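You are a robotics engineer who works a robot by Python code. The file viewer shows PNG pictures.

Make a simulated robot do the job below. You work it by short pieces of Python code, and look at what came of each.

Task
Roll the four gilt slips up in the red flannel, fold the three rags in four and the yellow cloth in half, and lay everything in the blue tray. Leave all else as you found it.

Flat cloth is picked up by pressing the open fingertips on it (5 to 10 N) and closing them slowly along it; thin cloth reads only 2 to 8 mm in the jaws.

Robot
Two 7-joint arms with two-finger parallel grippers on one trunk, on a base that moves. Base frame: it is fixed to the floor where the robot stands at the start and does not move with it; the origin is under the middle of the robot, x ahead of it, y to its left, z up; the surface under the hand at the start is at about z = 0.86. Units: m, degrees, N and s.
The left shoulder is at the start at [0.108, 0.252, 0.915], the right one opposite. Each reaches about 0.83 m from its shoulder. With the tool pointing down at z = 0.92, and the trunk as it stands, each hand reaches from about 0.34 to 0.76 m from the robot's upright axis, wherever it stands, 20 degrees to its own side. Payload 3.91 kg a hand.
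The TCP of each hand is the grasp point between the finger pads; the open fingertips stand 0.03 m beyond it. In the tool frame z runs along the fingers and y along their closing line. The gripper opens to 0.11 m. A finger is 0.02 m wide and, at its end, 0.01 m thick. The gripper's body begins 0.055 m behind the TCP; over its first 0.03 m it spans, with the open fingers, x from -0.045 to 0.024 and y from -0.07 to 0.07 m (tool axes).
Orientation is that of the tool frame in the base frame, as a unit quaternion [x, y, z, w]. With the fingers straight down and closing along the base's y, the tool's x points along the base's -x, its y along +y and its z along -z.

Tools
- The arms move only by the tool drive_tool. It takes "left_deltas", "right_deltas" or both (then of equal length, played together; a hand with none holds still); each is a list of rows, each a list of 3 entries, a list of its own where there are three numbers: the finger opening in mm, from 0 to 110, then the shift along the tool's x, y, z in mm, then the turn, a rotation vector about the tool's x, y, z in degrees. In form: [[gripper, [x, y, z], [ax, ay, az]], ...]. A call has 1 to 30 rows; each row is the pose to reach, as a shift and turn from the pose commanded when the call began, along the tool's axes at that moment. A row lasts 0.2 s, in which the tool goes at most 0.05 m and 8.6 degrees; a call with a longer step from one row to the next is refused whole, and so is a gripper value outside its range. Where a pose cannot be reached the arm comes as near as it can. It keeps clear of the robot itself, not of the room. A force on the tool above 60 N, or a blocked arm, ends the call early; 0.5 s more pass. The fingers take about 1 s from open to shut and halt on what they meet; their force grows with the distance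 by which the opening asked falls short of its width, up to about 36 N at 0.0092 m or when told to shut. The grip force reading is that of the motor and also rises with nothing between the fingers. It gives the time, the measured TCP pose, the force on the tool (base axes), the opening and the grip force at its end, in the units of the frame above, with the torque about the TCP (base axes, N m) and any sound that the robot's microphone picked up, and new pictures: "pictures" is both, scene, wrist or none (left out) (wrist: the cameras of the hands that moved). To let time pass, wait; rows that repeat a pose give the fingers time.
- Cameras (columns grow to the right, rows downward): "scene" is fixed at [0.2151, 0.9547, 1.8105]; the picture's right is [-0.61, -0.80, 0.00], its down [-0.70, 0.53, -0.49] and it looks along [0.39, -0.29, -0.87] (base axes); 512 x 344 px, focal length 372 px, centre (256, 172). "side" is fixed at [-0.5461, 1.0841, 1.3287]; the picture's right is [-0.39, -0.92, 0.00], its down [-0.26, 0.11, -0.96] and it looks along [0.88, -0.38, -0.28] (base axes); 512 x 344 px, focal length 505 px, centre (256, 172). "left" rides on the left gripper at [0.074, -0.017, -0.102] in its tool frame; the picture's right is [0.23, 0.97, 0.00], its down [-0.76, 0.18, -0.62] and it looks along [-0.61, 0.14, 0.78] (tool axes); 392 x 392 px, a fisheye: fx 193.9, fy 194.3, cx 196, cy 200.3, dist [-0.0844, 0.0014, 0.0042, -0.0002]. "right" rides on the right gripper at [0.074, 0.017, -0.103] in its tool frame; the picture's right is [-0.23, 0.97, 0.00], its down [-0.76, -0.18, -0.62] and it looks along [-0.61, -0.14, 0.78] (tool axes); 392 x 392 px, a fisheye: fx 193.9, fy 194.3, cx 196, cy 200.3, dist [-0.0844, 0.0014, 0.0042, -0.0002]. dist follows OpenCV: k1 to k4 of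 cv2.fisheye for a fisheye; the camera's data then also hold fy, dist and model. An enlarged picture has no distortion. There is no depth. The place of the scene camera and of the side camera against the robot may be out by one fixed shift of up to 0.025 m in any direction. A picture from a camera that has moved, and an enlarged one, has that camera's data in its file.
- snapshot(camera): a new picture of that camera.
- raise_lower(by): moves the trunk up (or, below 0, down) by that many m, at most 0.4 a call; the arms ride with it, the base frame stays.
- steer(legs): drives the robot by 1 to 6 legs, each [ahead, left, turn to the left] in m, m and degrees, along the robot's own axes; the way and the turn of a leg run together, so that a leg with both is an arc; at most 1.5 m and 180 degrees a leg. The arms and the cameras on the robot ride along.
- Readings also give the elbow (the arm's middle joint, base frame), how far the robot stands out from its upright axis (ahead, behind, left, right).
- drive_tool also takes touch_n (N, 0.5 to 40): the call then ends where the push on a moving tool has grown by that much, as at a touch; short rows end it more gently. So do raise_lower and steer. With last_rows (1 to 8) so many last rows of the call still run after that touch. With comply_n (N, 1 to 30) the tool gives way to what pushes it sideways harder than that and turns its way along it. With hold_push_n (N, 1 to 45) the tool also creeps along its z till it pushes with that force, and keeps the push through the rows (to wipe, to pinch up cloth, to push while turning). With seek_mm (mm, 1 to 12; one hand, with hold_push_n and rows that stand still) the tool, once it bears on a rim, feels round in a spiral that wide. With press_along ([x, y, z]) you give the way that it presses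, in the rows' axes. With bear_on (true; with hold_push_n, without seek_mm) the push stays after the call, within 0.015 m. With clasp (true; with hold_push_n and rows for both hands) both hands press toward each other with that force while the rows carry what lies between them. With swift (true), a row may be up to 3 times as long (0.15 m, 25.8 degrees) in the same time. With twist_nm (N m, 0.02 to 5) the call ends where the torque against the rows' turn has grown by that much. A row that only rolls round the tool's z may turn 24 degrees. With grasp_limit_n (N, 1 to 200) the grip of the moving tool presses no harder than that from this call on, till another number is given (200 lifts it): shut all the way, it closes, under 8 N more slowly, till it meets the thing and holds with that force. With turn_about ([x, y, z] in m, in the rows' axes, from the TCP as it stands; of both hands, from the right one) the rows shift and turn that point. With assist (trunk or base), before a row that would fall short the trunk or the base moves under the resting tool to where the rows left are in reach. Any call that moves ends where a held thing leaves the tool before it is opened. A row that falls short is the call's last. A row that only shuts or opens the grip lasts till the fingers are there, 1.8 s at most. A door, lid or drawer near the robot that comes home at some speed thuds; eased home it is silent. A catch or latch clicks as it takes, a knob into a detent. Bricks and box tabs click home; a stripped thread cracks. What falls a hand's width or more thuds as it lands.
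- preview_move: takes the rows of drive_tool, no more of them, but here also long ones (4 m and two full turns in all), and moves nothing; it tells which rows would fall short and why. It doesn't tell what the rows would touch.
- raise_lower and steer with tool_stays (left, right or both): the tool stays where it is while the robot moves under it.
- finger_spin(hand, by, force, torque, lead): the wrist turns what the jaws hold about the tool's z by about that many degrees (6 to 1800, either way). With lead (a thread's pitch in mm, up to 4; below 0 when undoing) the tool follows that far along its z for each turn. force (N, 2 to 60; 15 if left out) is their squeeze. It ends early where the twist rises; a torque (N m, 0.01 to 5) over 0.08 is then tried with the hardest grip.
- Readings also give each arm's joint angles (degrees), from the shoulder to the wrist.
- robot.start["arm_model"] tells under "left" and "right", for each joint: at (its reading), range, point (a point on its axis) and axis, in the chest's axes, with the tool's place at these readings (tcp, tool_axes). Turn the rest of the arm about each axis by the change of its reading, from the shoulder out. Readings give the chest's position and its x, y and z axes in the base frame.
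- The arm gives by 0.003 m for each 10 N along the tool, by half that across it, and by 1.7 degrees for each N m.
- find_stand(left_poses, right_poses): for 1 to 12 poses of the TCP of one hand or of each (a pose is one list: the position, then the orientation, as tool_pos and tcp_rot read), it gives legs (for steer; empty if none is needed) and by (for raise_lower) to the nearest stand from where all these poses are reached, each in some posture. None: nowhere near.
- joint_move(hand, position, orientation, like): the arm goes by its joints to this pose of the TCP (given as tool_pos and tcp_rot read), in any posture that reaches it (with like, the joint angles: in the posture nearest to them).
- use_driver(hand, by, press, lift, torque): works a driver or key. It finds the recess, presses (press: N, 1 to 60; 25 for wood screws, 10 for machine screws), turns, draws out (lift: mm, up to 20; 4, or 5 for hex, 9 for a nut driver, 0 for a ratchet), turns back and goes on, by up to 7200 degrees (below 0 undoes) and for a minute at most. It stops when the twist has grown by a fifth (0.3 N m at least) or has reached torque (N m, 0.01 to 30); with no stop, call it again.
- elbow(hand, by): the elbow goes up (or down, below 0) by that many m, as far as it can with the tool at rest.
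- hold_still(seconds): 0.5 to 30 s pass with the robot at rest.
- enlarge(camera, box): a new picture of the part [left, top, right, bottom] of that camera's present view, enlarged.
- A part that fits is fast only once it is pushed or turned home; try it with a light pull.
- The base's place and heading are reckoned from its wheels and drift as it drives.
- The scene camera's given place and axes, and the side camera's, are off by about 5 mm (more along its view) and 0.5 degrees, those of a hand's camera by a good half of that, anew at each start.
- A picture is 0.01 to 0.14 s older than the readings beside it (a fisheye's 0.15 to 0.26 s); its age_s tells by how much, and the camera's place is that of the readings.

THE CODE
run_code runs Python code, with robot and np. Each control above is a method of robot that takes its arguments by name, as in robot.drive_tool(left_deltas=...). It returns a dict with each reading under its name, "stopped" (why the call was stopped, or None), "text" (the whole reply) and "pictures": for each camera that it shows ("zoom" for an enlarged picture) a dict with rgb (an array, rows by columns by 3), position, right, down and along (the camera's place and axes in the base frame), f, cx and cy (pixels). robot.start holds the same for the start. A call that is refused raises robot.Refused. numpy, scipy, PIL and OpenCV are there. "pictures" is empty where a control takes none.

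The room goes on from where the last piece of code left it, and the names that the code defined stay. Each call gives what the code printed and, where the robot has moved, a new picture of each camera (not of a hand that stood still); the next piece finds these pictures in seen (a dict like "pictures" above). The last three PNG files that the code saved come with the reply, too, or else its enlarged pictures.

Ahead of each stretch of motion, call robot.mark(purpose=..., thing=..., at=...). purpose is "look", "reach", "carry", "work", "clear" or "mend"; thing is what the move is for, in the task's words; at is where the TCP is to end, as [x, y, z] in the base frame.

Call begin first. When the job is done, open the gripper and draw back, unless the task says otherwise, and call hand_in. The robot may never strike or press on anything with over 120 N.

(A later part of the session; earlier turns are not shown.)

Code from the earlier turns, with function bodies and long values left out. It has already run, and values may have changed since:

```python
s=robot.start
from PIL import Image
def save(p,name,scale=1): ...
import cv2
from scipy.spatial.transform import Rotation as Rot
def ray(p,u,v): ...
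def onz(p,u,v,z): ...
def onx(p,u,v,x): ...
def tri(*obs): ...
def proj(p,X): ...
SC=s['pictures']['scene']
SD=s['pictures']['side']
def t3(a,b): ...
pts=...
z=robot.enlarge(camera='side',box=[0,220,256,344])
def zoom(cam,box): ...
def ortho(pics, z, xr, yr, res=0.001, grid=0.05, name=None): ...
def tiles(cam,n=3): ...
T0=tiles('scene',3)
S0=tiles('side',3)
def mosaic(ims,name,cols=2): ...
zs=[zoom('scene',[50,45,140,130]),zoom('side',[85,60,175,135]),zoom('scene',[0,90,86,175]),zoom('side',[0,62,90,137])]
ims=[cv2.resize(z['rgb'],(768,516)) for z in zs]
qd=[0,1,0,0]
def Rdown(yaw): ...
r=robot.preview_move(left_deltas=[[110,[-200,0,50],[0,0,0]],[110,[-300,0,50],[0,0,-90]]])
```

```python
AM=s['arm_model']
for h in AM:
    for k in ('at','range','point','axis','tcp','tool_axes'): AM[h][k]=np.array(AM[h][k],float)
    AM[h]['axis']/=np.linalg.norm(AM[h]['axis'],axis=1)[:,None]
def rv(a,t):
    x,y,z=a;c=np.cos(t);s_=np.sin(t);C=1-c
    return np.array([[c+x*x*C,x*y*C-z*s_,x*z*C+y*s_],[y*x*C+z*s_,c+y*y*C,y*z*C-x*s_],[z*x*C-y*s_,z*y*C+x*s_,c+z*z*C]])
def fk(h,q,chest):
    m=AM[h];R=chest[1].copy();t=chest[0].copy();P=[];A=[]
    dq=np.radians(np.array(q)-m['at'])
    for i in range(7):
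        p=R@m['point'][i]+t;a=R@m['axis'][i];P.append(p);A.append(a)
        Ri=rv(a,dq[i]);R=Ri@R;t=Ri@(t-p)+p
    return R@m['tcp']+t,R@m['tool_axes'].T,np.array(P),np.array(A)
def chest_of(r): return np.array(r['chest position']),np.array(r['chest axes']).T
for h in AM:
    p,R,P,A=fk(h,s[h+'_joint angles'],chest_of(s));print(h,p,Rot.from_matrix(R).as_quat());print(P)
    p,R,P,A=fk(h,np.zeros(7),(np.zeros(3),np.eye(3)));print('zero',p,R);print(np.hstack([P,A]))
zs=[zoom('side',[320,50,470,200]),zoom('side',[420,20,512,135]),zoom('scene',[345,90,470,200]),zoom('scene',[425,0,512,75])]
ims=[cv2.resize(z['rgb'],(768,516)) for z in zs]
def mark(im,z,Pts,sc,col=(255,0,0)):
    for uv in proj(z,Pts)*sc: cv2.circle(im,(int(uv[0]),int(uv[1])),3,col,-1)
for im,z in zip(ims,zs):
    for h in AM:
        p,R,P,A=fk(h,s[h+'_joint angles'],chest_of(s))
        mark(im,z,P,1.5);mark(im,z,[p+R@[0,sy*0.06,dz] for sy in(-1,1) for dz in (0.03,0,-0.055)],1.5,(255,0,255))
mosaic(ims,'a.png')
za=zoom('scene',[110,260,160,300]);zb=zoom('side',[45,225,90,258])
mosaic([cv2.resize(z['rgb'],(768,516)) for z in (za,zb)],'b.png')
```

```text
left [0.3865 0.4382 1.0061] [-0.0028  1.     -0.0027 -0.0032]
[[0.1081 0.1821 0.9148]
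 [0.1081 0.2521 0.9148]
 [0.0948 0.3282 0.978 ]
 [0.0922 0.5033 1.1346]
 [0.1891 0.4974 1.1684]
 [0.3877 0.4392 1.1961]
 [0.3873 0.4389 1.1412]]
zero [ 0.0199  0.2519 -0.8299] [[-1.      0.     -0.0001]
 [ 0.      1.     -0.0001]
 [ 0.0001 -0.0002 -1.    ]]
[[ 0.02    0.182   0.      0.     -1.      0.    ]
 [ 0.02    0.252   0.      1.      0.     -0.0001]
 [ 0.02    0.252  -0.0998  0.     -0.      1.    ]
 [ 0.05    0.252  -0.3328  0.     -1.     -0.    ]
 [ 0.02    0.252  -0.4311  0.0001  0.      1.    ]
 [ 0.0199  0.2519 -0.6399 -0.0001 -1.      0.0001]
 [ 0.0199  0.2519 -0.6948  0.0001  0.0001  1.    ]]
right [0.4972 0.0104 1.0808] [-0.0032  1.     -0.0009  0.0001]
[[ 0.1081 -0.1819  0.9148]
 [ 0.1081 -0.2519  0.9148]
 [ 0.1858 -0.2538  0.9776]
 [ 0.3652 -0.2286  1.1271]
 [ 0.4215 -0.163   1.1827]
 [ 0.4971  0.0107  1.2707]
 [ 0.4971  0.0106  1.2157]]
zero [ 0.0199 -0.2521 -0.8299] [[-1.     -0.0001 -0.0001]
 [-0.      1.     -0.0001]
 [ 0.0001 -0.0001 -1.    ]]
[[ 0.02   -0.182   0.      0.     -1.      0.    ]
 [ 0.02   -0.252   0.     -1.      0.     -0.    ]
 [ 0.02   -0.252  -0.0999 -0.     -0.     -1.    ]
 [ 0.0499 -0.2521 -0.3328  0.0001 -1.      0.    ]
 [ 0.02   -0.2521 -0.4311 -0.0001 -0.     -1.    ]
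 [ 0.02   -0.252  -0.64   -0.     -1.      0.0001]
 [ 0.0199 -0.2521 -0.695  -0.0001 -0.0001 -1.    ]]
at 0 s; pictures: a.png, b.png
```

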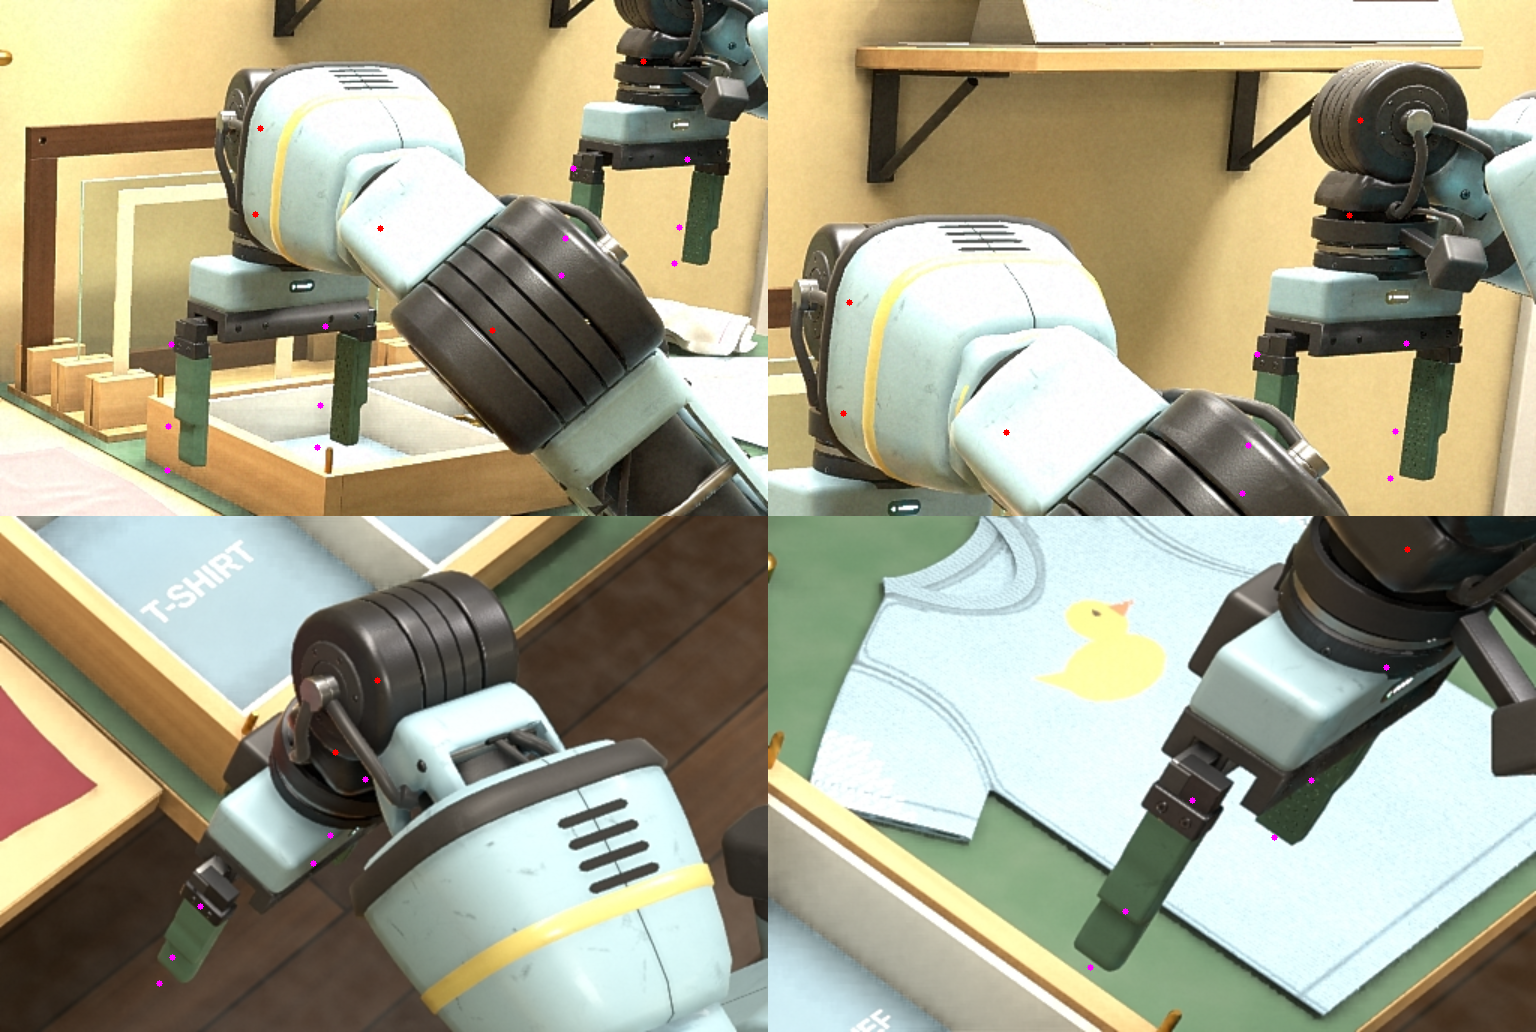

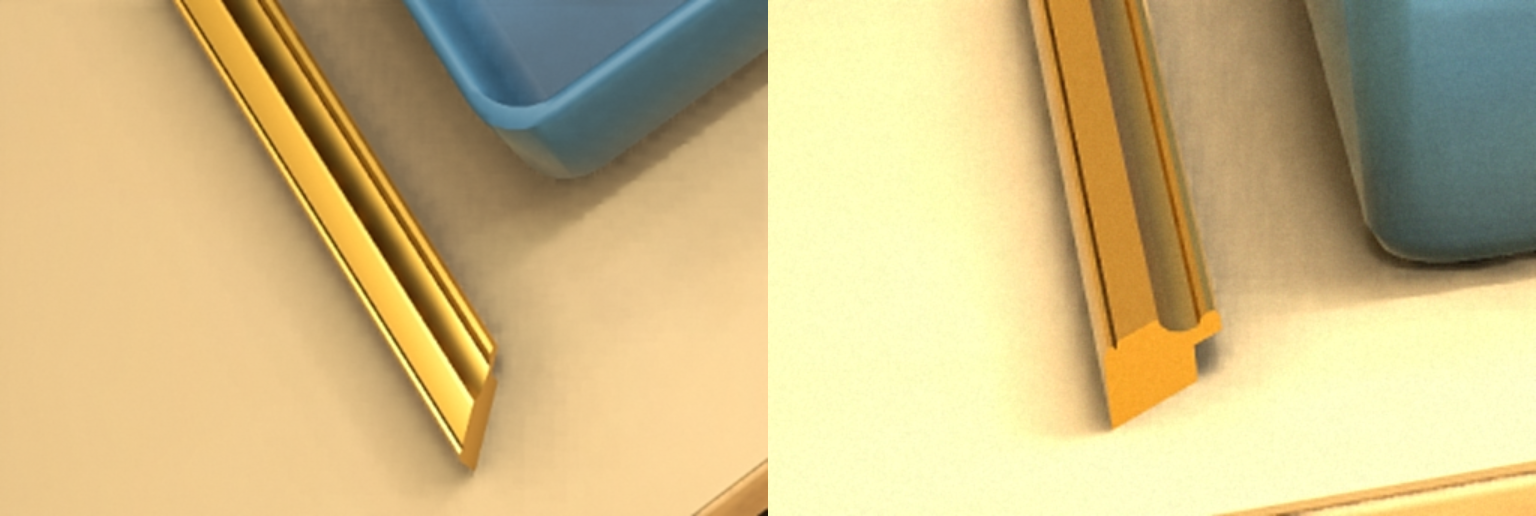

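```python
LW=s['pictures']['left'];RW=s['pictures']['right']
zl1=zoom('left',[100,150,220,250]);zl2=zoom('left',[230,90,360,260]);zr1=zoom('right',[290,70,390,230]);zr2=zoom('right',[120,80,340,240])
for z in(zl1,zl2,zr1,zr2):print(z['rgb'].shape,z['f'],z['cx'],z['cy'],z['along'])
mosaic([cv2.resize(z['rgb'],None,fx=2,fy=2,interpolation=cv2.INTER_CUBIC) for z in (zl1,zl2,zr1,zr2)],'a.png')
print(tri((zs[0],193/1.5,464/1.5),(zs[2],178/1.5,459/1.5)))
print(tri((zs[1],(1420-768)/1.5,478/1.5),(zs[3],(1290-768)/1.5,(835-516)/1.5)))
for h in AM:
    p=np.array(s[h+'_tool_pos']);R=Rot.from_quat(s[h+'_tcp_rot']).as_matrix();print(h,p+R@[0,.06,.03],p+R@[0,-.06,.03])
```

```text
(392, 392, 3) 558.7 320.3 196.9 [ 0.6025  0.1402 -0.7857]
(392, 392, 3) 148.2 74.1 317.5 [ 0.6025  0.1402 -0.7857]
(392, 392, 3) 159.6 49.5 342.1 [ 0.6069 -0.1402 -0.7823]
(392, 392, 3) 207.7 107.5 285.2 [ 0.6069 -0.1402 -0.7823]
(array([0.3818, 0.4845, 0.9782]), [0.0033, 0.0033])
(array([ 0.4944, -0.0667,  1.0477]), [0.0045, 0.0045])
left [0.3859 0.4977 0.9764] [0.3866 0.3777 0.9772]
right [0.4966 0.0699 1.0507] [ 0.4974 -0.0501  1.0509]
at 0 s; pictures: a.png
```

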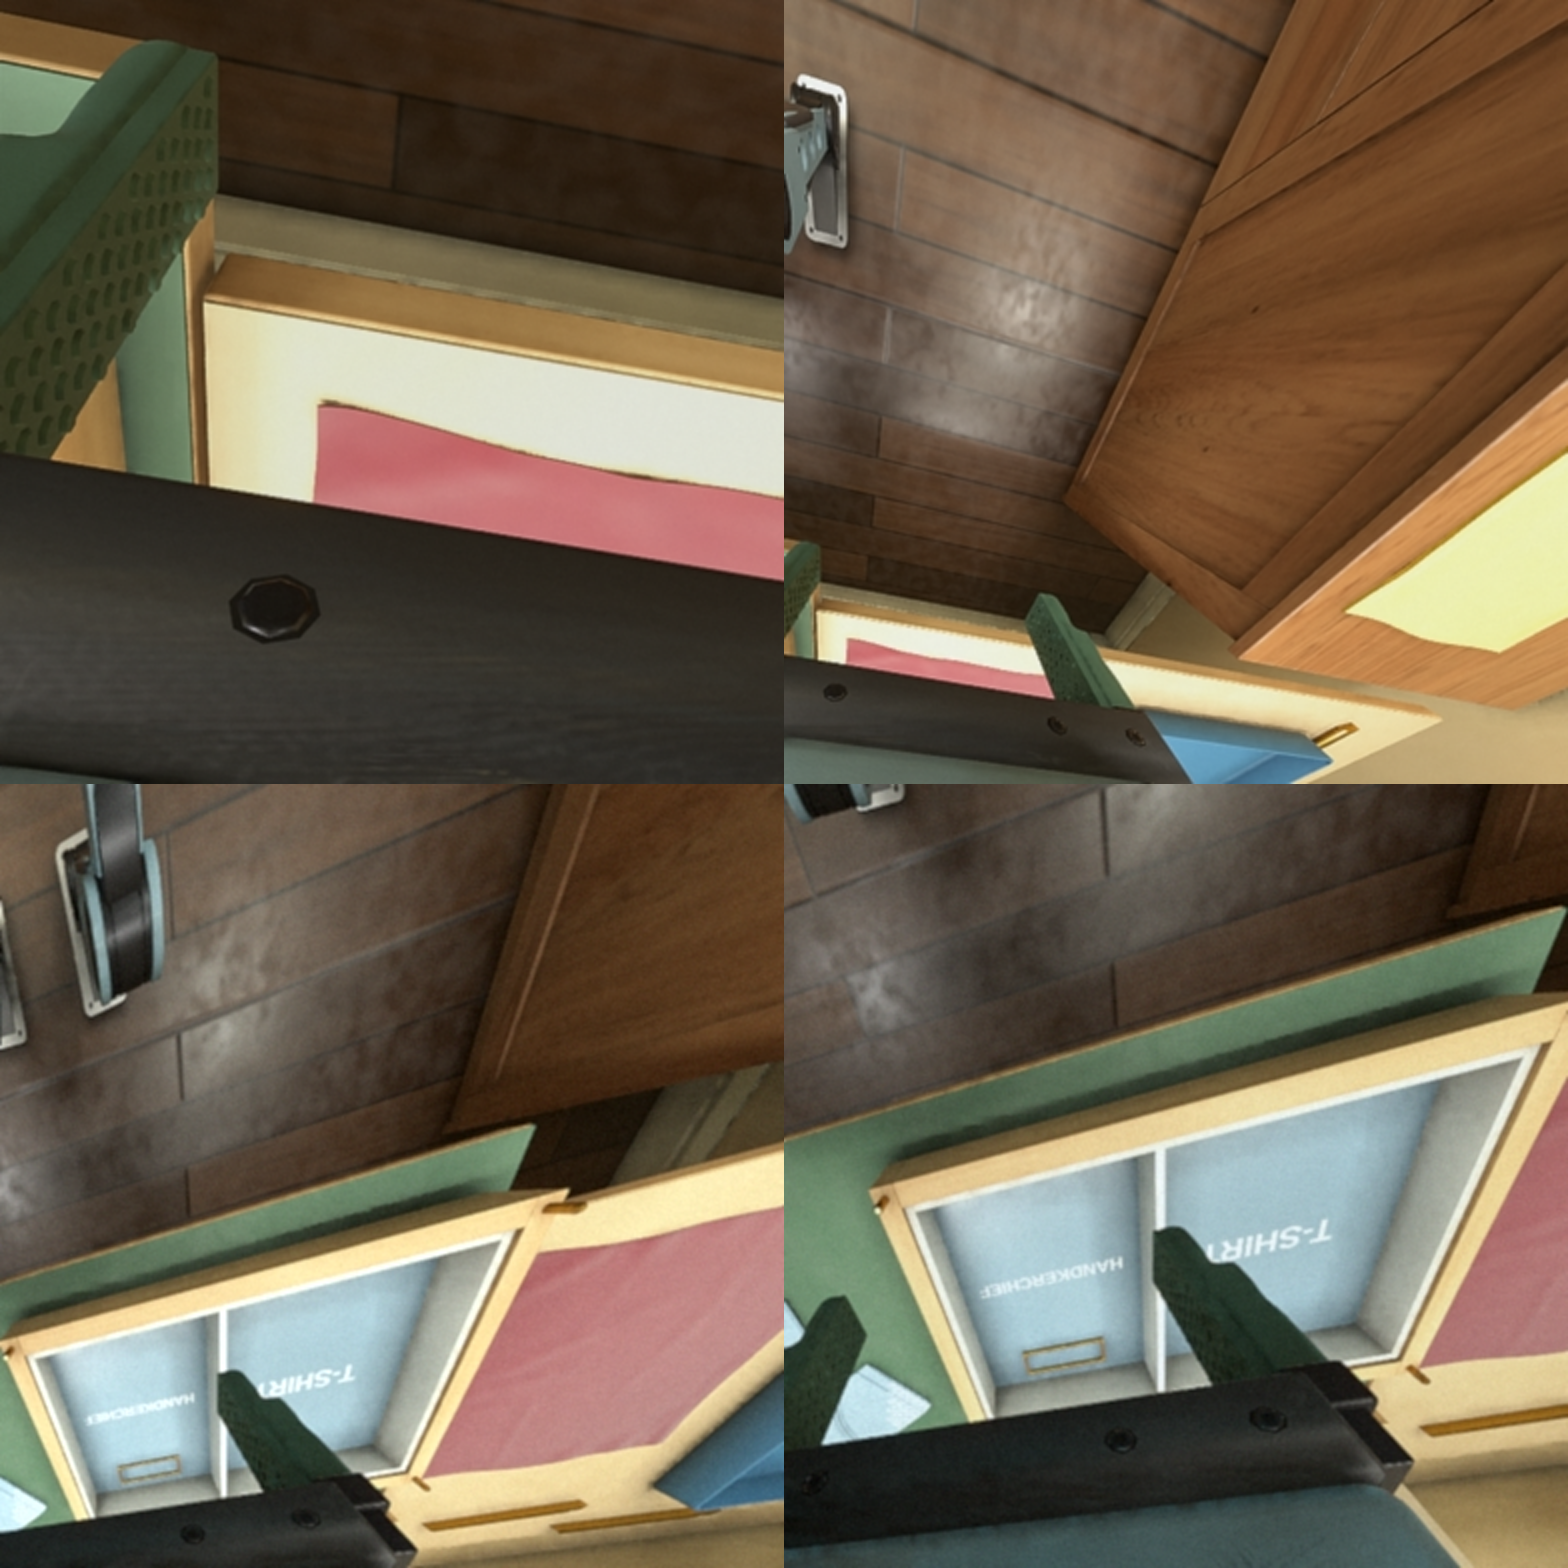

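```python
from scipy.optimize import least_squares
OBS=[];KNOWN={};PLANE={}
def ob(cam,p,name,u,v,sig=1.0): OBS.append((cam,{k:v_ for k,v_ in p.items() if k!='rgb'},name,u,v,sig))
for k,(a,b) in pts.items():
    if k in('flannel FR','bench BR'): ob('scene',SC,k,a[0]/3,a[1]/3,0.6);continue
    ob('scene',SC,k,a[0]/3,a[1]/3,0.7);ob('side',SD,k,b[0]/3,b[1]/3,0.7)
ob('scene',SC,'flannel BL',671/3,411/3,.6);ob('scene',SC,'flannel BR',875/3,286/3,.6);ob('scene',SC,'bench FR',1081/3,445/3,.6)
ob('side',SD,'bench FR',1089/3,628/3,1)
ob('left',zl1,'flannel FR',318/2,402/2,1.5);ob('left',zl1,'bench FR',204/2,300/2,2)
for k,(u,v) in {'table corner':(1234,657),'yellow c':(1347,613),'bench FL':(1442,721),'slip4 a':(1355,727),'tray FL':(1332,762)}.items(): ob('left',zl2,k,(u-784)/2,v/2,2.5)
for k,(u,v) in {'slip1 b':(427,1524),'slip1 a':(584,1502),'slip2 b':(554,1527),'tray BR':(697,1510),'flannel BL':(660,1443)}.items(): ob('right',zr1,k,u/2,(v-784)/2,2)
ob('side',zs[0],'Lf+',193/1.5,464/1.5,2);ob('scene',zs[2],'Lf+',178/1.5,459/1.5,2);KNOWN['Lf+']=[0.3859,0.5,0.9764]
ob('side',zs[0],'Lf-',346/1.5,443/1.5,2);KNOWN['Lf-']=[0.3866,0.3777,0.9772]
ob('side',zs[1],'Rf-',(1420-768)/1.5,478/1.5,2);ob('scene',zs[3],'Rf-',(1290-768)/1.5,(835-516)/1.5,4);KNOWN['Rf-']=[0.4974,-0.0501,1.0509]
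ob('scene',zs[3],'Rf+',(1096-768)/1.5,(960-516)/1.5,3);KNOWN['Rf+']=[0.4966,0.0745,1.0507]
for k in('bench FL','bench BR','bench FR'):PLANE[k]=0
for k in('flannel FL','flannel FR','flannel BL','flannel BR'):PLANE[k]=0.002
CAL={c:(np.zeros(3),np.zeros(3)) for c in('scene','side','left','right')}
def corr(p,cam,cal=None):
    d,r=(cal or CAL)[cam];q=dict(p)
    if cam in('scene','side'): Rm=Rot.from_rotvec(r).as_matrix();q['position']=p['position']+d
    else:
        B=np.stack([p['right'],p['down'],p['along']],1);Rm=Rot.from_rotvec(B@r).as_matrix();q['position']=p['position']+B@d
    for k in('right','down','along'): q[k]=Rm@p[k]
    return q
def bundle(verbose=True):
    names=sorted({o[2] for o in OBS});X0={}
    for n in names:
        oo=[(o[1],o[3],o[4]) for o in OBS if o[2]==n]
        X0[n]=np.array(KNOWN[n]) if n in KNOWN else (tri(*oo)[0] if len(oo)>1 else onz(*oo[0],0.857))
    cams=['scene','side','left','right']
    def unpack(x):
        cal={c:(x[3+6*i:6+6*i]+(x[:3] if i<2 else 0),x[6+6*i:9+6*i]) for i,c in enumerate(cams)}
        return cal,x[27],{n:x[28+3*i:31+3*i] for i,n in enumerate(names)}
    def res(x):
        cal,zb,X=unpack(x);r=list(x[:3]/0.02)
        for i in range(4): r+=list(x[3+6*i:6+6*i]/(0.004 if i<2 else 0.003))+list(x[6+6*i:9+6*i]/np.radians(0.4 if i<2 else 0.3))
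        for c,p,n,u,v,sg in OBS: r+=list((proj(corr(p,c,cal),X[n])[0]-[u,v])/sg)
        for n in KNOWN: r+=list((X[n]-KNOWN[n])/0.0025)
        for n in PLANE: r.append((X[n][2]-zb-PLANE[n])/0.001)
        return np.array(r)
    x0=np.concatenate([np.zeros(27),[0.857]]+[X0[n] for n in names])
    sol=least_squares(res,x0,loss='soft_l1',x_scale=0.01)
    cal,zb,X=unpack(sol.x)
    if verbose:
        for c in cal: print(c,cal[c][0],np.degrees(cal[c][1]))
        print('zb',zb,'cost',sol.cost)
    return cal,zb,X
CAL,ZB,XP=bundle()
for n in XP: print(n,XP[n])
```

```text
scene [0.0072 0.017  0.0011] [-0.218   0.4137 -0.1202]
side [ 0.0099  0.0152 -0.0044] [-0.0933  0.044  -0.0162]
left [-0.0003  0.0019 -0.0015] [-0.081   0.0167 -0.0379]
right [-0.0005  0.001   0.0003] [-0.0835 -0.0911  0.0921]
zb 0.8538087886493712 cost 13.093813552513641
Lf+ [0.3843 0.4997 0.9769]
Lf- [0.3862 0.3773 0.9769]
Rf+ [0.4982 0.0753 1.0503]
Rf- [ 0.4967 -0.0497  1.0491]
bench BR [1.0192 0.3491 0.8538]
bench FL [0.4906 1.2044 0.8538]
bench FR [0.5095 0.3414 0.8538]
flannel BL [0.795  0.6501 0.8557]
flannel BR [0.7946 0.3752 0.8558]
flannel FL [0.5352 0.6524 0.8561]
flannel FR [0.538  0.3747 0.8556]
green L bot [0.9129 0.6322 1.0536]
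green L top [0.9275 0.6244 1.2034]
orange L bot [0.907  1.1713 1.0557]
orange R bot [0.9089 0.9409 1.0596]
orange R top [0.9253 0.9308 1.1989]
slip1 a [0.8915 0.6193 0.8593]
slip1 b [0.8978 0.4249 0.8616]
slip2 b [0.9456 0.615  0.8612]
slip3 a [0.913  1.0915 0.8575]
slip4 a [0.5279 1.0813 0.8608]
slip4 b [0.7208 1.0855 0.8673]
table corner [0.4863 0.8877 0.8149]
tray BL [0.8718 1.0489 0.9015]
tray BR [0.8793 0.6974 0.8984]
tray FL [0.5668 1.0429 0.8999]
tray FR [0.5675 0.6967 0.9025]
white L bot [0.9008 0.9009 1.0638]
white L top [0.917  0.9003 1.204 ]
white R bot [0.9081 0.6751 1.0624]
white R top [0.9277 0.6641 1.2015]
yellow c [0.3899 0.9345 0.8239]
at 0 s; pictures: none, as the robot has not moved
```

```python
T0c=[corr(p,'scene') for p in T0];S0c=[corr(p,'side') for p in S0]
zz=[corr(zoom('scene',b),'scene') for b in ([205,70,270,120],[145,90,215,140],[65,140,140,195],[95,225,170,300])]
ortho(T0c+zz,0.855,(0.86,1.0),(0.38,1.13),res=0.0005,grid=0.02,name='a.png')
ortho(T0c+zz,0.866,(0.5,0.76),(1.0,1.15),res=0.0004,grid=0.02,name='b.png')
zac,zbc=corr(za,'scene'),corr(zb,'side')
for n,a,b in [('bottom outer',(474,472),(1113,429)),('top outer',(464,458),(1113,348)),('top inner',(474,400),(1159,321)),('lip',(494,346),(1216,311))]:
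    print(n,tri((zac,a[0]/1.5,a[1]/1.5),(zbc,(b[0]-768)/1.5,b[1]/1.5)))
def ik(h,pos,Rm,chest,q0,margin=4,iters=80,center=0.0):
    q=np.array(q0,float);lo=AM[h]['range'][:,0]+margin;hi=AM[h]['range'][:,1]-margin;mid=(lo+hi)/2;half=(hi-lo)/2
    for it in range(iters):
        p,R,P,A=fk(h,q,chest)
        e=np.concatenate([pos-p,0.2*Rot.from_matrix(Rm@R.T).as_rotvec()])
        J=np.vstack([np.cross(A,p-P).T,0.2*A.T])
        if np.linalg.norm(e)<3e-4 and (center==0 or it>iters*0.6):break
        free=np.ones(7)
        for _ in range(3):
            Jf=J*free;Ji=Jf.T@np.linalg.inv(Jf@Jf.T+1e-4*np.eye(6))
            dq=Ji@e
            if center and it<iters*0.6: dq+=(np.eye(7)-Ji@Jf)@(-center*free*((q-mid)/half)**5)
            dq=np.degrees(dq);m=np.abs(dq).max()
            if m>15:dq*=15/m
            bad=((q+dq>hi)&(q>=hi-1e-6))|((q+dq<lo)&(q<=lo+1e-6))
            if not (bad&(free>0)).any():break
            free[bad]=0
        q=np.clip(q+dq,lo,hi)
    p,R,P,A=fk(h,q,chest)
    return q,np.linalg.norm(pos-p),np.degrees(Rot.from_matrix(Rm@R.T).magnitude()),P
print('ok')
```

```text
bottom outer (array([0.5266, 1.0846, 0.8575]), [0.0002, 0.0002])
top outer (array([0.5262, 1.0834, 0.8695]), [0.0002, 0.0002])
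top inner (array([0.5347, 1.0769, 0.8687]), [0.0003, 0.0003])
lip (array([0.5423, 1.0693, 0.8656]), [0.0003, 0.0003])
ok
at 0 s; pictures: a.png, b.png
```

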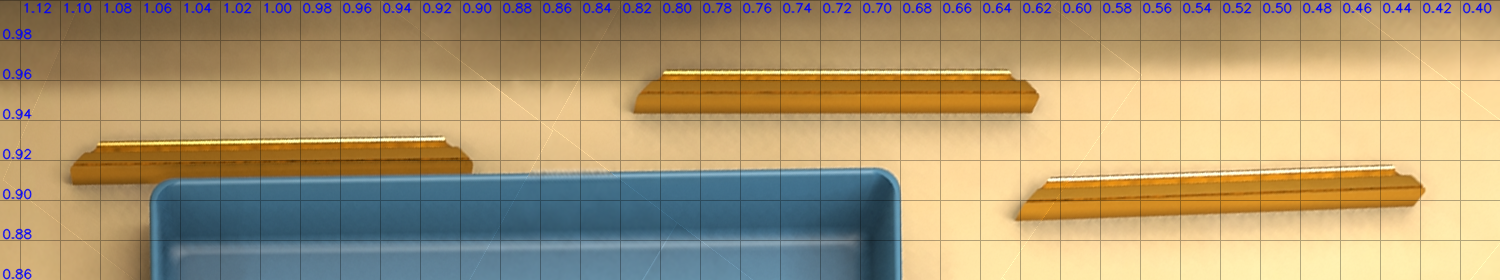

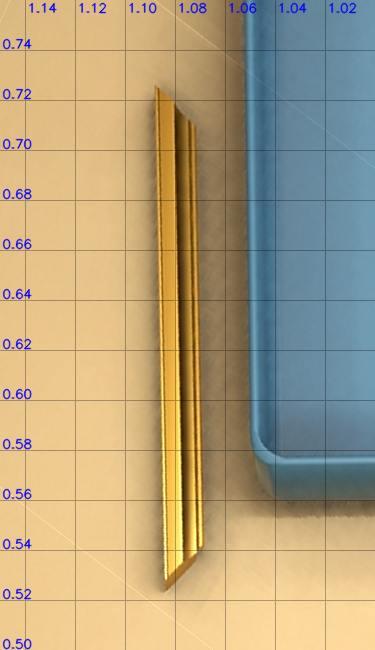

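```python
ST=s
def upd(r):
    global ST
    if 'left_tool_pos' in r or 'right_tool_pos' in r:
        ST={**ST,**{k:v for k,v in r.items() if k!='pictures'}}
    return r
robot.mark(purpose='reach',thing='gilt slips',at=[0.626,1.078,0.89])
r=upd(robot.raise_lower(by=0.22,tool_stays='both'));print(r['text'])
```

```text
clock: 3.9
left_tool_pos: [0.3865, 0.4379, 1.0055]
left_tcp_rot: [-0.003, 1.0, -0.002, -0.003]
left_contact_force: [-0.1, 0.4, 0.2]
left_wrist_torque: [-0.06, -0.02, 0.0]
left_gripper_width: 0.1099
left_grip_force: 0.1
left_joint angles: [20.6, 119.5, -1.0, 118.8, 113.4, -69.9, 26.3]
left_elbow: [0.113, 0.5421, 1.2911]
right_tool_pos: [0.4974, 0.0097, 1.0788]
right_tcp_rot: [-0.003, 1.0, 0.0, -0.002]
right_contact_force: [0.3, 0.1, 0.0]
right_wrist_torque: [0.0, 0.04, 0.0]
right_gripper_width: 0.1099
right_grip_force: 0.0
right_joint angles: [139.7, 8.7, -97.0, 81.4, -67.3, 90.2, -108.9]
right_elbow: [0.374, -0.273, 1.257]
trunk travel left (down, up): [-0.396, 0.118]
robot x, y, heading: [-0.0014, 0.0019, 0.2]
stands out: [0.55, 0.29, 0.62, 0.34]
chest position: [0.047, -0.0002, 1.1417]
chest axes: [[0.8897, 0.0, -0.4566], [0.0, 1.0, 0.0], [0.4566, 0.0, 0.8897]]
at 4 s; pictures: scene, side
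```

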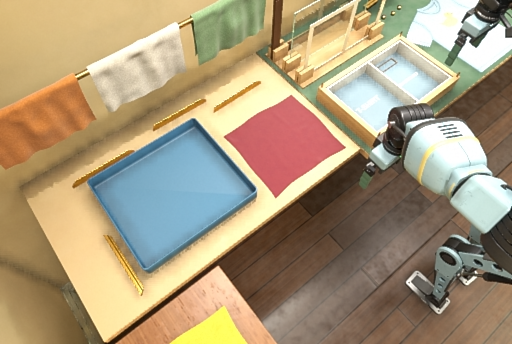

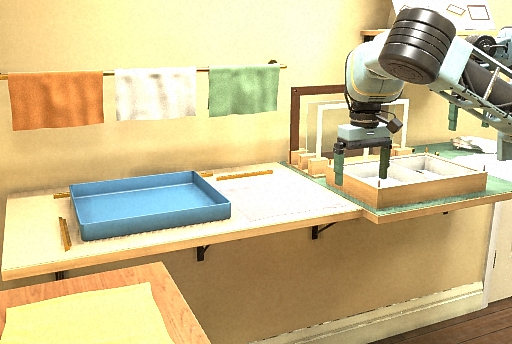

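```python
def chest_at(x,y,hd,zc=1.1417):
    f=(zc-0.9278)/(1.1417-0.9278);pit=np.radians(40.4+(27.2-40.4)*f);cx=0.0943+(0.0484-0.0943)*f
    Rz=rv([0,0,1],np.radians(hd))
    return np.array([x,y,0])+Rz@[cx,0,zc],Rz@rv([0,1,0],pit)
def Rt(yaw,fwd=0,lean=0):
    # yaw: about z from standard; fwd>0: fingers point toward +x (hand leans back); lean>0: hand leans toward +y
    return rv([0,1,0],-np.radians(fwd))@rv([1,0,0],-np.radians(lean))@Rdown(yaw).as_matrix()
def tcp_from_tip(tip,Rm): return np.array(tip,float)-Rm[:,2]*0.03
def test(h,poses,chest,q0=None,verbose=False):
    out=[]
    q=np.array(ST[h+'_joint angles']) if q0 is None else q0
    for n,tip,Rm in poses:
        q1,ep,er,P=ik(h,tcp_from_tip(tip,Rm),Rm,chest,q,center=0.1)
        ok=ep<0.002 and er<1
        mg=np.min(np.minimum(q1-AM[h]['range'][:,0],AM[h]['range'][:,1]-q1))
        out.append('%s:%s'%(n,('%d'%mg) if ok else 'X%.0f/%.0f'%(ep*1000,er)))
        if verbose: print(n,ok,q1.round(0),'elbow',P[3],'wrist',P[5])
        if ok:q=q1
    return ' '.join(out)
PL=[('s4',[0.626,1.078,0.858],Rt(0)),('place',[0.70,0.513,0.86],Rt(-90)),('s3',[0.916,1.06,0.858],Rt(-90,10,-20)),('pl3',[0.70,0.575,0.86],Rt(-90,10,-20)),
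    ('far',[0.785,0.59,0.858],Rt(-90)),('r1',[0.70,0.58,0.87],Rt(-90,-45)),('r2',[0.66,0.58,0.87],Rt(-90,50)),('r3',[0.58,0.58,0.87],Rt(-90,-45)),('r4',[0.55,0.58,0.87],Rt(-90,50)),('near',[0.545,0.6,0.858],Rt(-90))]
PR=[('s1',[0.90,0.522,0.858],Rt(90,12)),('place',[0.70,0.513,0.86],Rt(90,12)),('s2',[0.95,0.715,0.858],Rt(90,8,-48)),('pl2',[0.70,0.513,0.86],Rt(90,8,-48)),
    ('far',[0.785,0.43,0.858],Rt(90)),('r1',[0.70,0.44,0.87],Rt(90,-45)),('r2',[0.66,0.44,0.87],Rt(90,50)),('r3',[0.58,0.44,0.87],Rt(90,-45)),('r4',[0.55,0.44,0.87],Rt(90,50)),('near',[0.545,0.42,0.858],Rt(90))]
for x in(0.15,0.22,0.28,0.34):
  for y in (0.52,0.6):
    c=chest_at(x,y,0);print(x,y,'L',test('left',PL,c));print('          R',test('right',PR,c))
```

```text
0.15 0.52 L s4:34 place:X101/23 s3:X48/11 pl3:X94/24 far:X88/21 r1:X114/31 r2:X44/11 r3:X75/20 r4:X58/15 near:X25/7
          R s1:X93/36 place:X79/20 s2:X119/16 pl2:4 far:X42/29 r1:X35/48 r2:17 r3:X59/25 r4:X6/1 near:X24/10
0.15 0.6 L s4:30 place:X151/33 s3:X47/11 pl3:X137/36 far:X132/28 r1:X147/40 r2:X91/21 r3:X114/29 r4:X93/25 near:X71/17
          R s1:X46/30 place:X16/11 s2:X112/12 pl2:X5/4 far:X44/30 r1:X100/43 r2:7 r3:X69/29 r4:X41/6 near:X16/9
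0.22 0.52 L s4:44 place:X85/20 s3:X6/2 pl3:X83/22 far:X63/16 r1:X90/24 r2:X46/12 r3:X58/16 r4:X95/23 near:X24/6
          R s1:X52/28 place:X29/8 s2:X72/15 pl2:4 far:X32/22 r1:X57/46 r2:7 r3:X40/17 r4:X28/6 near:5
0.22 0.6 L s4:32 place:X135/30 s3:X7/2 pl3:X128/32 far:X108/24 r1:X127/33 r2:X91/22 r3:X99/25 r4:X113/31 near:X70/17
          R s1:X34/23 place:X7/4 s2:X28/9 pl2:X7/4 far:X36/24 r1:X81/34 r2:X18/2 r3:X52/21 r4:X63/14 near:X8/3
0.28 0.52 L s4:34 place:28 s3:36 pl3:22 far:31 r1:11 r2:X5/1 r3:22 r4:X31/7 near:X4/1
          R s1:X66/27 place:5 s2:X15/6 pl2:11 far:X25/22 r1:X83/45 r2:X14/3 r3:X119/13 r4:X41/9 near:X11/3
0.28 0.6 L s4:22 place:X129/28 s3:8 pl3:X123/31 far:X93/22 r1:X111/29 r2:X97/26 r3:X91/23 r4:X138/38 near:X81/18
          R s1:X25/17 place:4 s2:X4/3 pl2:X7/4 far:X29/18 r1:X66/27 r2:X50/9 r3:X37/14 r4:X76/17 near:X33/8
0.34 0.52 L s4:25 place:29 s3:34 pl3:23 far:32 r1:17 r2:X20/5 r3:27 r4:X52/13 near:X26/7
          R s1:X86/22 place:17 s2:4 pl2:11 far:X42/18 r1:X40/17 r2:X30/7 r3:X9/3 r4:X59/15 near:X34/9
0.34 0.6 L s4:12 place:22 s3:30 pl3:16 far:31 r1:16 r2:5 r3:27 r4:X34/12 near:7
          R s1:X17/12 place:9 s2:4 pl2:4 far:X22/13 r1:X52/21 r2:X65/15 r3:X23/8 r4:X90/22 near:X63/15
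at 4 s; pictures: none, as the robot has not moved
```

```python
LO=AM['left']['range'][:,0];HI=AM['left']['range'][:,1]
R0=np.diag([-1.,1,-1]);MIR=np.diag([1.,-1,1])
UA=np.array([0.03,0,-0.3328]);FA=np.array([-0.03,0,-0.3072])
def wrap(a): return (a+180)%360-180
def ik_all(h,pos,Rm,chest,n=72):
    p=chest[1].T@(np.array(pos)-chest[0]);R=chest[1].T@Rm
    if h=='right': p=MIR@p;R=MIR@R@MIR
    W=p-0.19*R[:,2]-np.array([0.02,0.252,0]);d=np.linalg.norm(W)
    qs=np.radians(np.linspace(10.8,150,300));ds=[np.sqrt((UA[0]+FA[0]*np.cos(qs)-FA[2]*np.sin(qs))**2+(UA[2]+FA[0]*np.sin(qs)+FA[2]*np.cos(qs))**2)][0]
    if d>ds[0] or d<ds[-1]: return np.zeros((0,7)),np.zeros((0,3)),np.zeros(0)
    q4=np.interp(-d,-ds,qs);R4=rv([0,-1,0],q4);w0=UA+R4@FA
    Ra=Rot.align_vectors([W],[w0])[0];psi=np.linspace(-np.pi,np.pi,n,endpoint=False)
    Rs=(Rot.from_rotvec(np.outer(psi,W/d))*Ra)
    e=Rs.as_euler('YXZ',degrees=True);E=Rs.apply(UA)+np.array([0.02,0.252,0])
    Rw=Rot.from_matrix(np.einsum('nji,jk->nik',Rs.as_matrix()@R4,R@R0.T)).as_euler('ZYZ',degrees=True)
    Q=[]
    for sb in(0,1):
        a=np.stack([-e[:,0],e[:,1],e[:,2]],1) if sb==0 else np.stack([-(e[:,0]+180),180-e[:,1],e[:,2]+180],1)
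        for wb in(0,1):
            b=np.stack([Rw[:,0],-Rw[:,1],Rw[:,2]],1) if wb==0 else np.stack([Rw[:,0]+180,Rw[:,1],Rw[:,2]+180],1)
            Q.append(wrap(np.hstack([a,np.full((n,1),np.degrees(q4)),b])))
    Q=np.vstack(Q);E=np.tile(E,(4,1))
    if h=='right':E=E@MIR
    E=E@chest[1].T+chest[0]
    mg=np.minimum(Q-LO,HI-Q).min(1)
    return Q,E,mg
import warnings;warnings.filterwarnings('ignore')
def best(h,pos,Rm,chest,sign=None,zmin=1.0):
    Q,E,mg=ik_all(h,pos,Rm,chest)
    if len(Q)==0:return None,-99,None
    m=mg-1000*(E[:,2]<zmin)
    if sign: m=m-1000*(np.sign(Q[:,5])!=sign)
    i=m.argmax();return Q[i],max(m[i],-98),E[i]
for h in AM:
    Q,E,mg=ik_all(h,ST[h+'_tool_pos'],Rot.from_quat(ST[h+'_tcp_rot']).as_matrix(),chest_of(ST))
    i=np.abs(Q-ST[h+'_joint angles']).max(1).argmin();print(Q[i],E[i],ST[h+'_joint angles'])
def test(h,poses,chest,verbose=False):
    out=[]
    for n,tip,Rm in poses:
        a=best(h,tcp_from_tip(tip,Rm),Rm,chest,-1);b=best(h,tcp_from_tip(tip,Rm),Rm,chest,1)
        out.append('%s:%d/%d'%(n,a[1],b[1]))
        if verbose: print(n,*[(x[0].round(0),x[2].round(2)) if x[1]>0 else None for x in(a,b)])
    return ' '.join(out)
for x in(0.15,0.22,0.28,0.34):
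  for y in (0.52,0.6):
    c=chest_at(x,y,0);print(x,y,'L',test('left',PL,c));print('          R',test('right',PR,c))
```

```text
[ 20.586  121.413   -2.2766 118.7497 114.8071 -67.9438  25.2845] [0.1143 0.5364 1.3004] [20.6, 119.5, -1.0, 118.8, 113.4, -69.9, 26.3]
[ 139.0932    8.7059  -96.1787   81.4687  -67.973    90.7365 -108.6327] [ 0.3754 -0.2731  1.2541] [139.7, 8.7, -97.0, 81.4, -67.3, 90.2, -108.9]
0.15 0.52 L s4:37/25 place:29/20 s3:-99/-99 pl3:26/9 far:30/30 r1:-99/-99 r2:20/18 r3:20/22 r4:4/4 near:24/2
          R s1:-99/-99 place:35/14 s2:-99/-99 pl2:51/45 far:33/33 r1:-99/-99 r2:18/16 r3:21/21 r4:2/2 near:22/1
0.15 0.6 L s4:34/16 place:15/15 s3:-99/-99 pl3:15/10 far:15/15 r1:-99/-99 r2:27/24 r3:18/18 r4:16/16 near:34/5
          R s1:-99/-99 place:40/15 s2:-99/-99 pl2:49/49 far:37/37 r1:-99/-99 r2:11/8 r3:21/21 r4:-99/-99 near:17/5
0.22 0.52 L s4:44/25 place:33/11 s3:26/26 pl3:28/0 far:37/23 r1:13/13 r2:9/9 r3:26/24 r4:-1/-1 near:11/8
          R s1:17/17 place:37/1 s2:-99/-99 pl2:35/29 far:39/24 r1:13/13 r2:7/7 r3:27/24 r4:-4/-4 near:9/7
0.22 0.6 L s4:32/17 place:20/10 s3:41/41 pl3:18/1 far:27/22 r1:4/4 r2:20/20 r3:25/23 r4:6/6 near:22/11
          R s1:32/32 place:31/5 s2:-99/-99 pl2:33/33 far:38/28 r1:14/14 r2:0/0 r3:25/25 r4:-99/-99 near:3/-1
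0.28 0.52 L s4:34/27 place:35/6 s3:41/41 pl3:28/3 far:39/14 r1:21/23 r2:2/2 r3:31/21 r4:-5/-5 near:2/2
          R s1:27/23 place:29/7 s2:-99/-99 pl2:22/12 far:39/15 r1:22/22 r2:0/0 r3:31/20 r4:-99/-99 near:0/0
0.28 0.6 L s4:22/18 place:22/5 s3:38/38 pl3:18/2 far:32/14 r1:19/19 r2:13/13 r3:30/20 r4:-1/-1 near:13/13
          R s1:40/25 place:19/7 s2:19/19 pl2:20/20 far:39/19 r1:21/21 r2:-99/-99 r3:29/22 r4:-99/-99 near:-99/-99
0.34 0.52 L s4:25/25 place:29/5 s3:39/39 pl3:25/14 far:35/7 r1:26/24 r2:-2/-2 r3:29/17 r4:-5/-5 near:-5/-5
          R s1:33/15 place:19/19 s2:18/18 pl2:11/11 far:33/7 r1:27/24 r2:-5/-5 r3:27/16 r4:-99/-99 near:-99/-99
0.34 0.6 L s4:12/12 place:22/4 s3:36/36 pl3:16/13 far:34/8 r1:25/23 r2:5/5 r3:33/18 r4:7/7 near:7/7
          R s1:40/16 place:9/9 s2:32/32 pl2:9/9 far:28/11 r1:25/25 r2:-99/-99 r3:20/16 r4:-99/-99 near:-99/-99
at 4 s; pictures: none, as the robot has not moved
```

```python
for zc in(1.0,1.07,1.14,1.2,1.25):
    print('zc',zc)
    for dy in (0.065,):
      for tilt in(-50,-40,0,40,50):
        row=[]
        for dx in np.arange(0.32,0.66,0.03):
            c=chest_at(0,0,0,zc);Rm=Rt(-90,tilt);row.append(int(best('left',tcp_from_tip([dx,dy,0.868],Rm),Rm,c,-1,0.97)[1]))
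        print('  tilt',tilt,row)
print(np.arange(0.32,0.66,0.03))
c=chest_at(0.31,0.58,0)
print(test('left',PL[:4],c,True));print(test('right',PR[:4],c,True))
```

```text
zc 1.0
  tilt -50 [19, 17, 15, 12, 9, 6, 1, -7, -99, -99, -99, -99]
  tilt -40 [23, 21, 20, 18, 16, 13, 9, 5, -3, -99, -99, -99]
  tilt 0 [10, 15, 20, 24, 25, 25, 25, 24, 24, 26, 25, 25]
  tilt 40 [-99, -99, -2, 0, 4, 9, 14, 19, 24, 30, 30, 34]
  tilt 50 [-99, -99, -99, -3, 0, 4, 9, 14, 19, 24, 30, 33]
zc 1.07
  tilt -50 [23, 20, 18, 15, 12, 8, 2, -99, -99, -99, -99, -99]
  tilt -40 [28, 27, 24, 23, 21, 17, 13, 8, -99, -99, -99, -99]
  tilt 0 [9, 14, 19, 25, 31, 32, 32, 33, 34, 33, 33, 29]
  tilt 40 [-99, -5, -1, 1, 6, 11, 16, 21, 27, 33, 39, 41]
  tilt 50 [-99, -99, -4, 0, 3, 7, 12, 17, 22, 28, 34, 40]
zc 1.14
  tilt -50 [27, 24, 22, 19, 14, 9, -3, -99, -99, -99, -99, -99]
  tilt -40 [34, 31, 29, 26, 23, 20, 15, 5, -99, -99, -99, -99]
  tilt 0 [12, 17, 22, 28, 34, 38, 37, 37, 38, 35, 32, 26]
  tilt 40 [-3, 0, 2, 6, 11, 16, 21, 26, 32, 38, 42, 43]
  tilt 50 [-3, -1, 1, 5, 9, 13, 18, 23, 28, 34, 39, 44]
zc 1.2
  tilt -50 [29, 27, 23, 19, 14, 4, -99, -99, -99, -99, -99, -99]
  tilt -40 [33, 33, 29, 27, 24, 20, 12, -99, -99, -99, -99, -99]
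  tilt 0 [17, 22, 27, 33, 39, 39, 39, 39, 37, 34, 29, 20]
  tilt 40 [3, 6, 9, 13, 17, 22, 27, 33, 39, 42, 43, 41]
  tilt 50 [4, 6, 9, 13, 16, 21, 25, 30, 35, 40, 43, 43]
zc 1.25
  tilt -50 [29, 27, 23, 18, 8, -99, -99, -99, -99, -99, -99, -99]
  tilt -40 [34, 32, 30, 27, 24, 17, -99, -99, -99, -99, -99, -99]
  tilt 0 [22, 28, 33, 39, 41, 42, 40, 38, 35, 30, 23, -99]
  tilt 40 [10, 13, 16, 20, 25, 29, 34, 39, 43, 43, 41, 39]
  tilt 50 [10, 11, 16, 20, 24, 27, 32, 36, 40, 43, 42, 40]
[0.32 0.35 0.38 0.41 0.44 0.47 0.5  0.53 0.56 0.59 0.62 0.65]
s4 (array([ 149.,    1.,  126.,  124., -103.,  -44., -108.]), array([0.67, 0.86, 1.29])) (array([149.,   1., 126., 124.,  77.,  44.,  72.]), array([0.67, 0.86, 1.29]))
place (array([110.,   3., -92., 100.,  83., -88.,   7.]), array([0.71, 0.82, 1.09])) (array([ 156.,  -19., -136.,  100.,  -40.,   37.,  165.]), array([0.63, 0.71, 1.31]))
s3 (array([ 122.,   53., -110.,   79.,   73.,  -76.,  -58.]), array([0.6 , 1.08, 1.14])) (array([ 122.,   53., -110.,   79., -107.,   76.,  122.]), array([0.6 , 1.08, 1.14]))
pl3 (array([ 125.,   -3., -109.,  103.,   89.,  -91.,   17.]), array([0.71, 0.79, 1.17])) (array([ 125.,   -3., -109.,  103.,  -91.,   91., -163.]), array([0.71, 0.79, 1.17]))
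s4:20/20 place:26/4 s3:37/37 pl3:20/8
s1 (array([ 120.,   17., -104.,   83.,   83.,  -73.,  -21.]), array([0.7 , 0.26, 1.14])) (array([  97.,   15.,  -70.,   83., -122.,   95.,  151.]), array([0.69, 0.27, 1.03]))
place (array([101.,  27., -86., 127.,  65., -98.,   8.]), array([0.68, 0.21, 1.05])) (array([ 148.,   11., -131.,  127.,  -97.,   49., -158.]), array([0.67, 0.29, 1.29]))
s2 (array([105.,   1., -91.,  47., 120., -45., -66.]), array([0.7 , 0.35, 1.06])) (array([105.,   1., -91.,  47., -60.,  45., 114.]), array([0.7 , 0.35, 1.06]))
pl2 (array([ 77.,  55., -70., 129.,  78., -46., -29.]), array([0.55, 0.07, 1.  ])) (array([  77.,   55.,  -70.,  129., -102.,   46.,  151.]), array([0.55, 0.07, 1.  ]))
s1:39/20 place:16/14 s2:24/24 pl2:14/14
at 4 s; pictures: none, as the robot has not moved
```

```python
SCc=corr(SC,'scene');SDc=corr(SD,'side');zl2c=corr(zl2,'left')
print('corner line on back wall',[onx(SCc,u/3,v/3,1.025) for u,v in [(0,775),(190,870)]])
print('cabinet far corner',onz(zl2c,(1510-784)/2,710/2,0.82),'yellow',onz(zl2c,(1503-784)/2,652/2,0.823),onz(zl2c,(1347-784)/2,613/2,0.823))
print('cab foot',onz(zl2c,(1065-784)/2,500/2,0.0))
print('box corner',tri((SCc,955/3,265/3),(SDc,978/3,497/3)), onz(corr(zr1,'right'),566/2,(1190-784)/2,0.925))
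print('green bench corner',onz(corr(zr1,'right'),533/2,(1125-784)/2,0.857))
z=zoom('left',[230,10,392,260]);save(z,'a.png',2.5)
save(robot.snapshot(camera='left')['pictures']['left'],'b.png',2.5)
```

```text
corner line on back wall [array([1.025 , 1.4408, 0.558 ]), array([1.025 , 1.4496, 0.0577])]
cabinet far corner [0.4726 1.3784 0.82  ] yellow [0.391  1.1943 0.823 ] [0.3914 0.9354 0.823 ]
cab foot [ 0.4728  0.9328 -0.    ]
box corner (array([0.7305, 0.3259, 0.9142]), [0.0003, 0.0003]) [0.4781 0.3061 0.925 ]
green bench corner [0.4461 0.3341 0.857 ]
at 4 s; pictures: a.png, b.png
```

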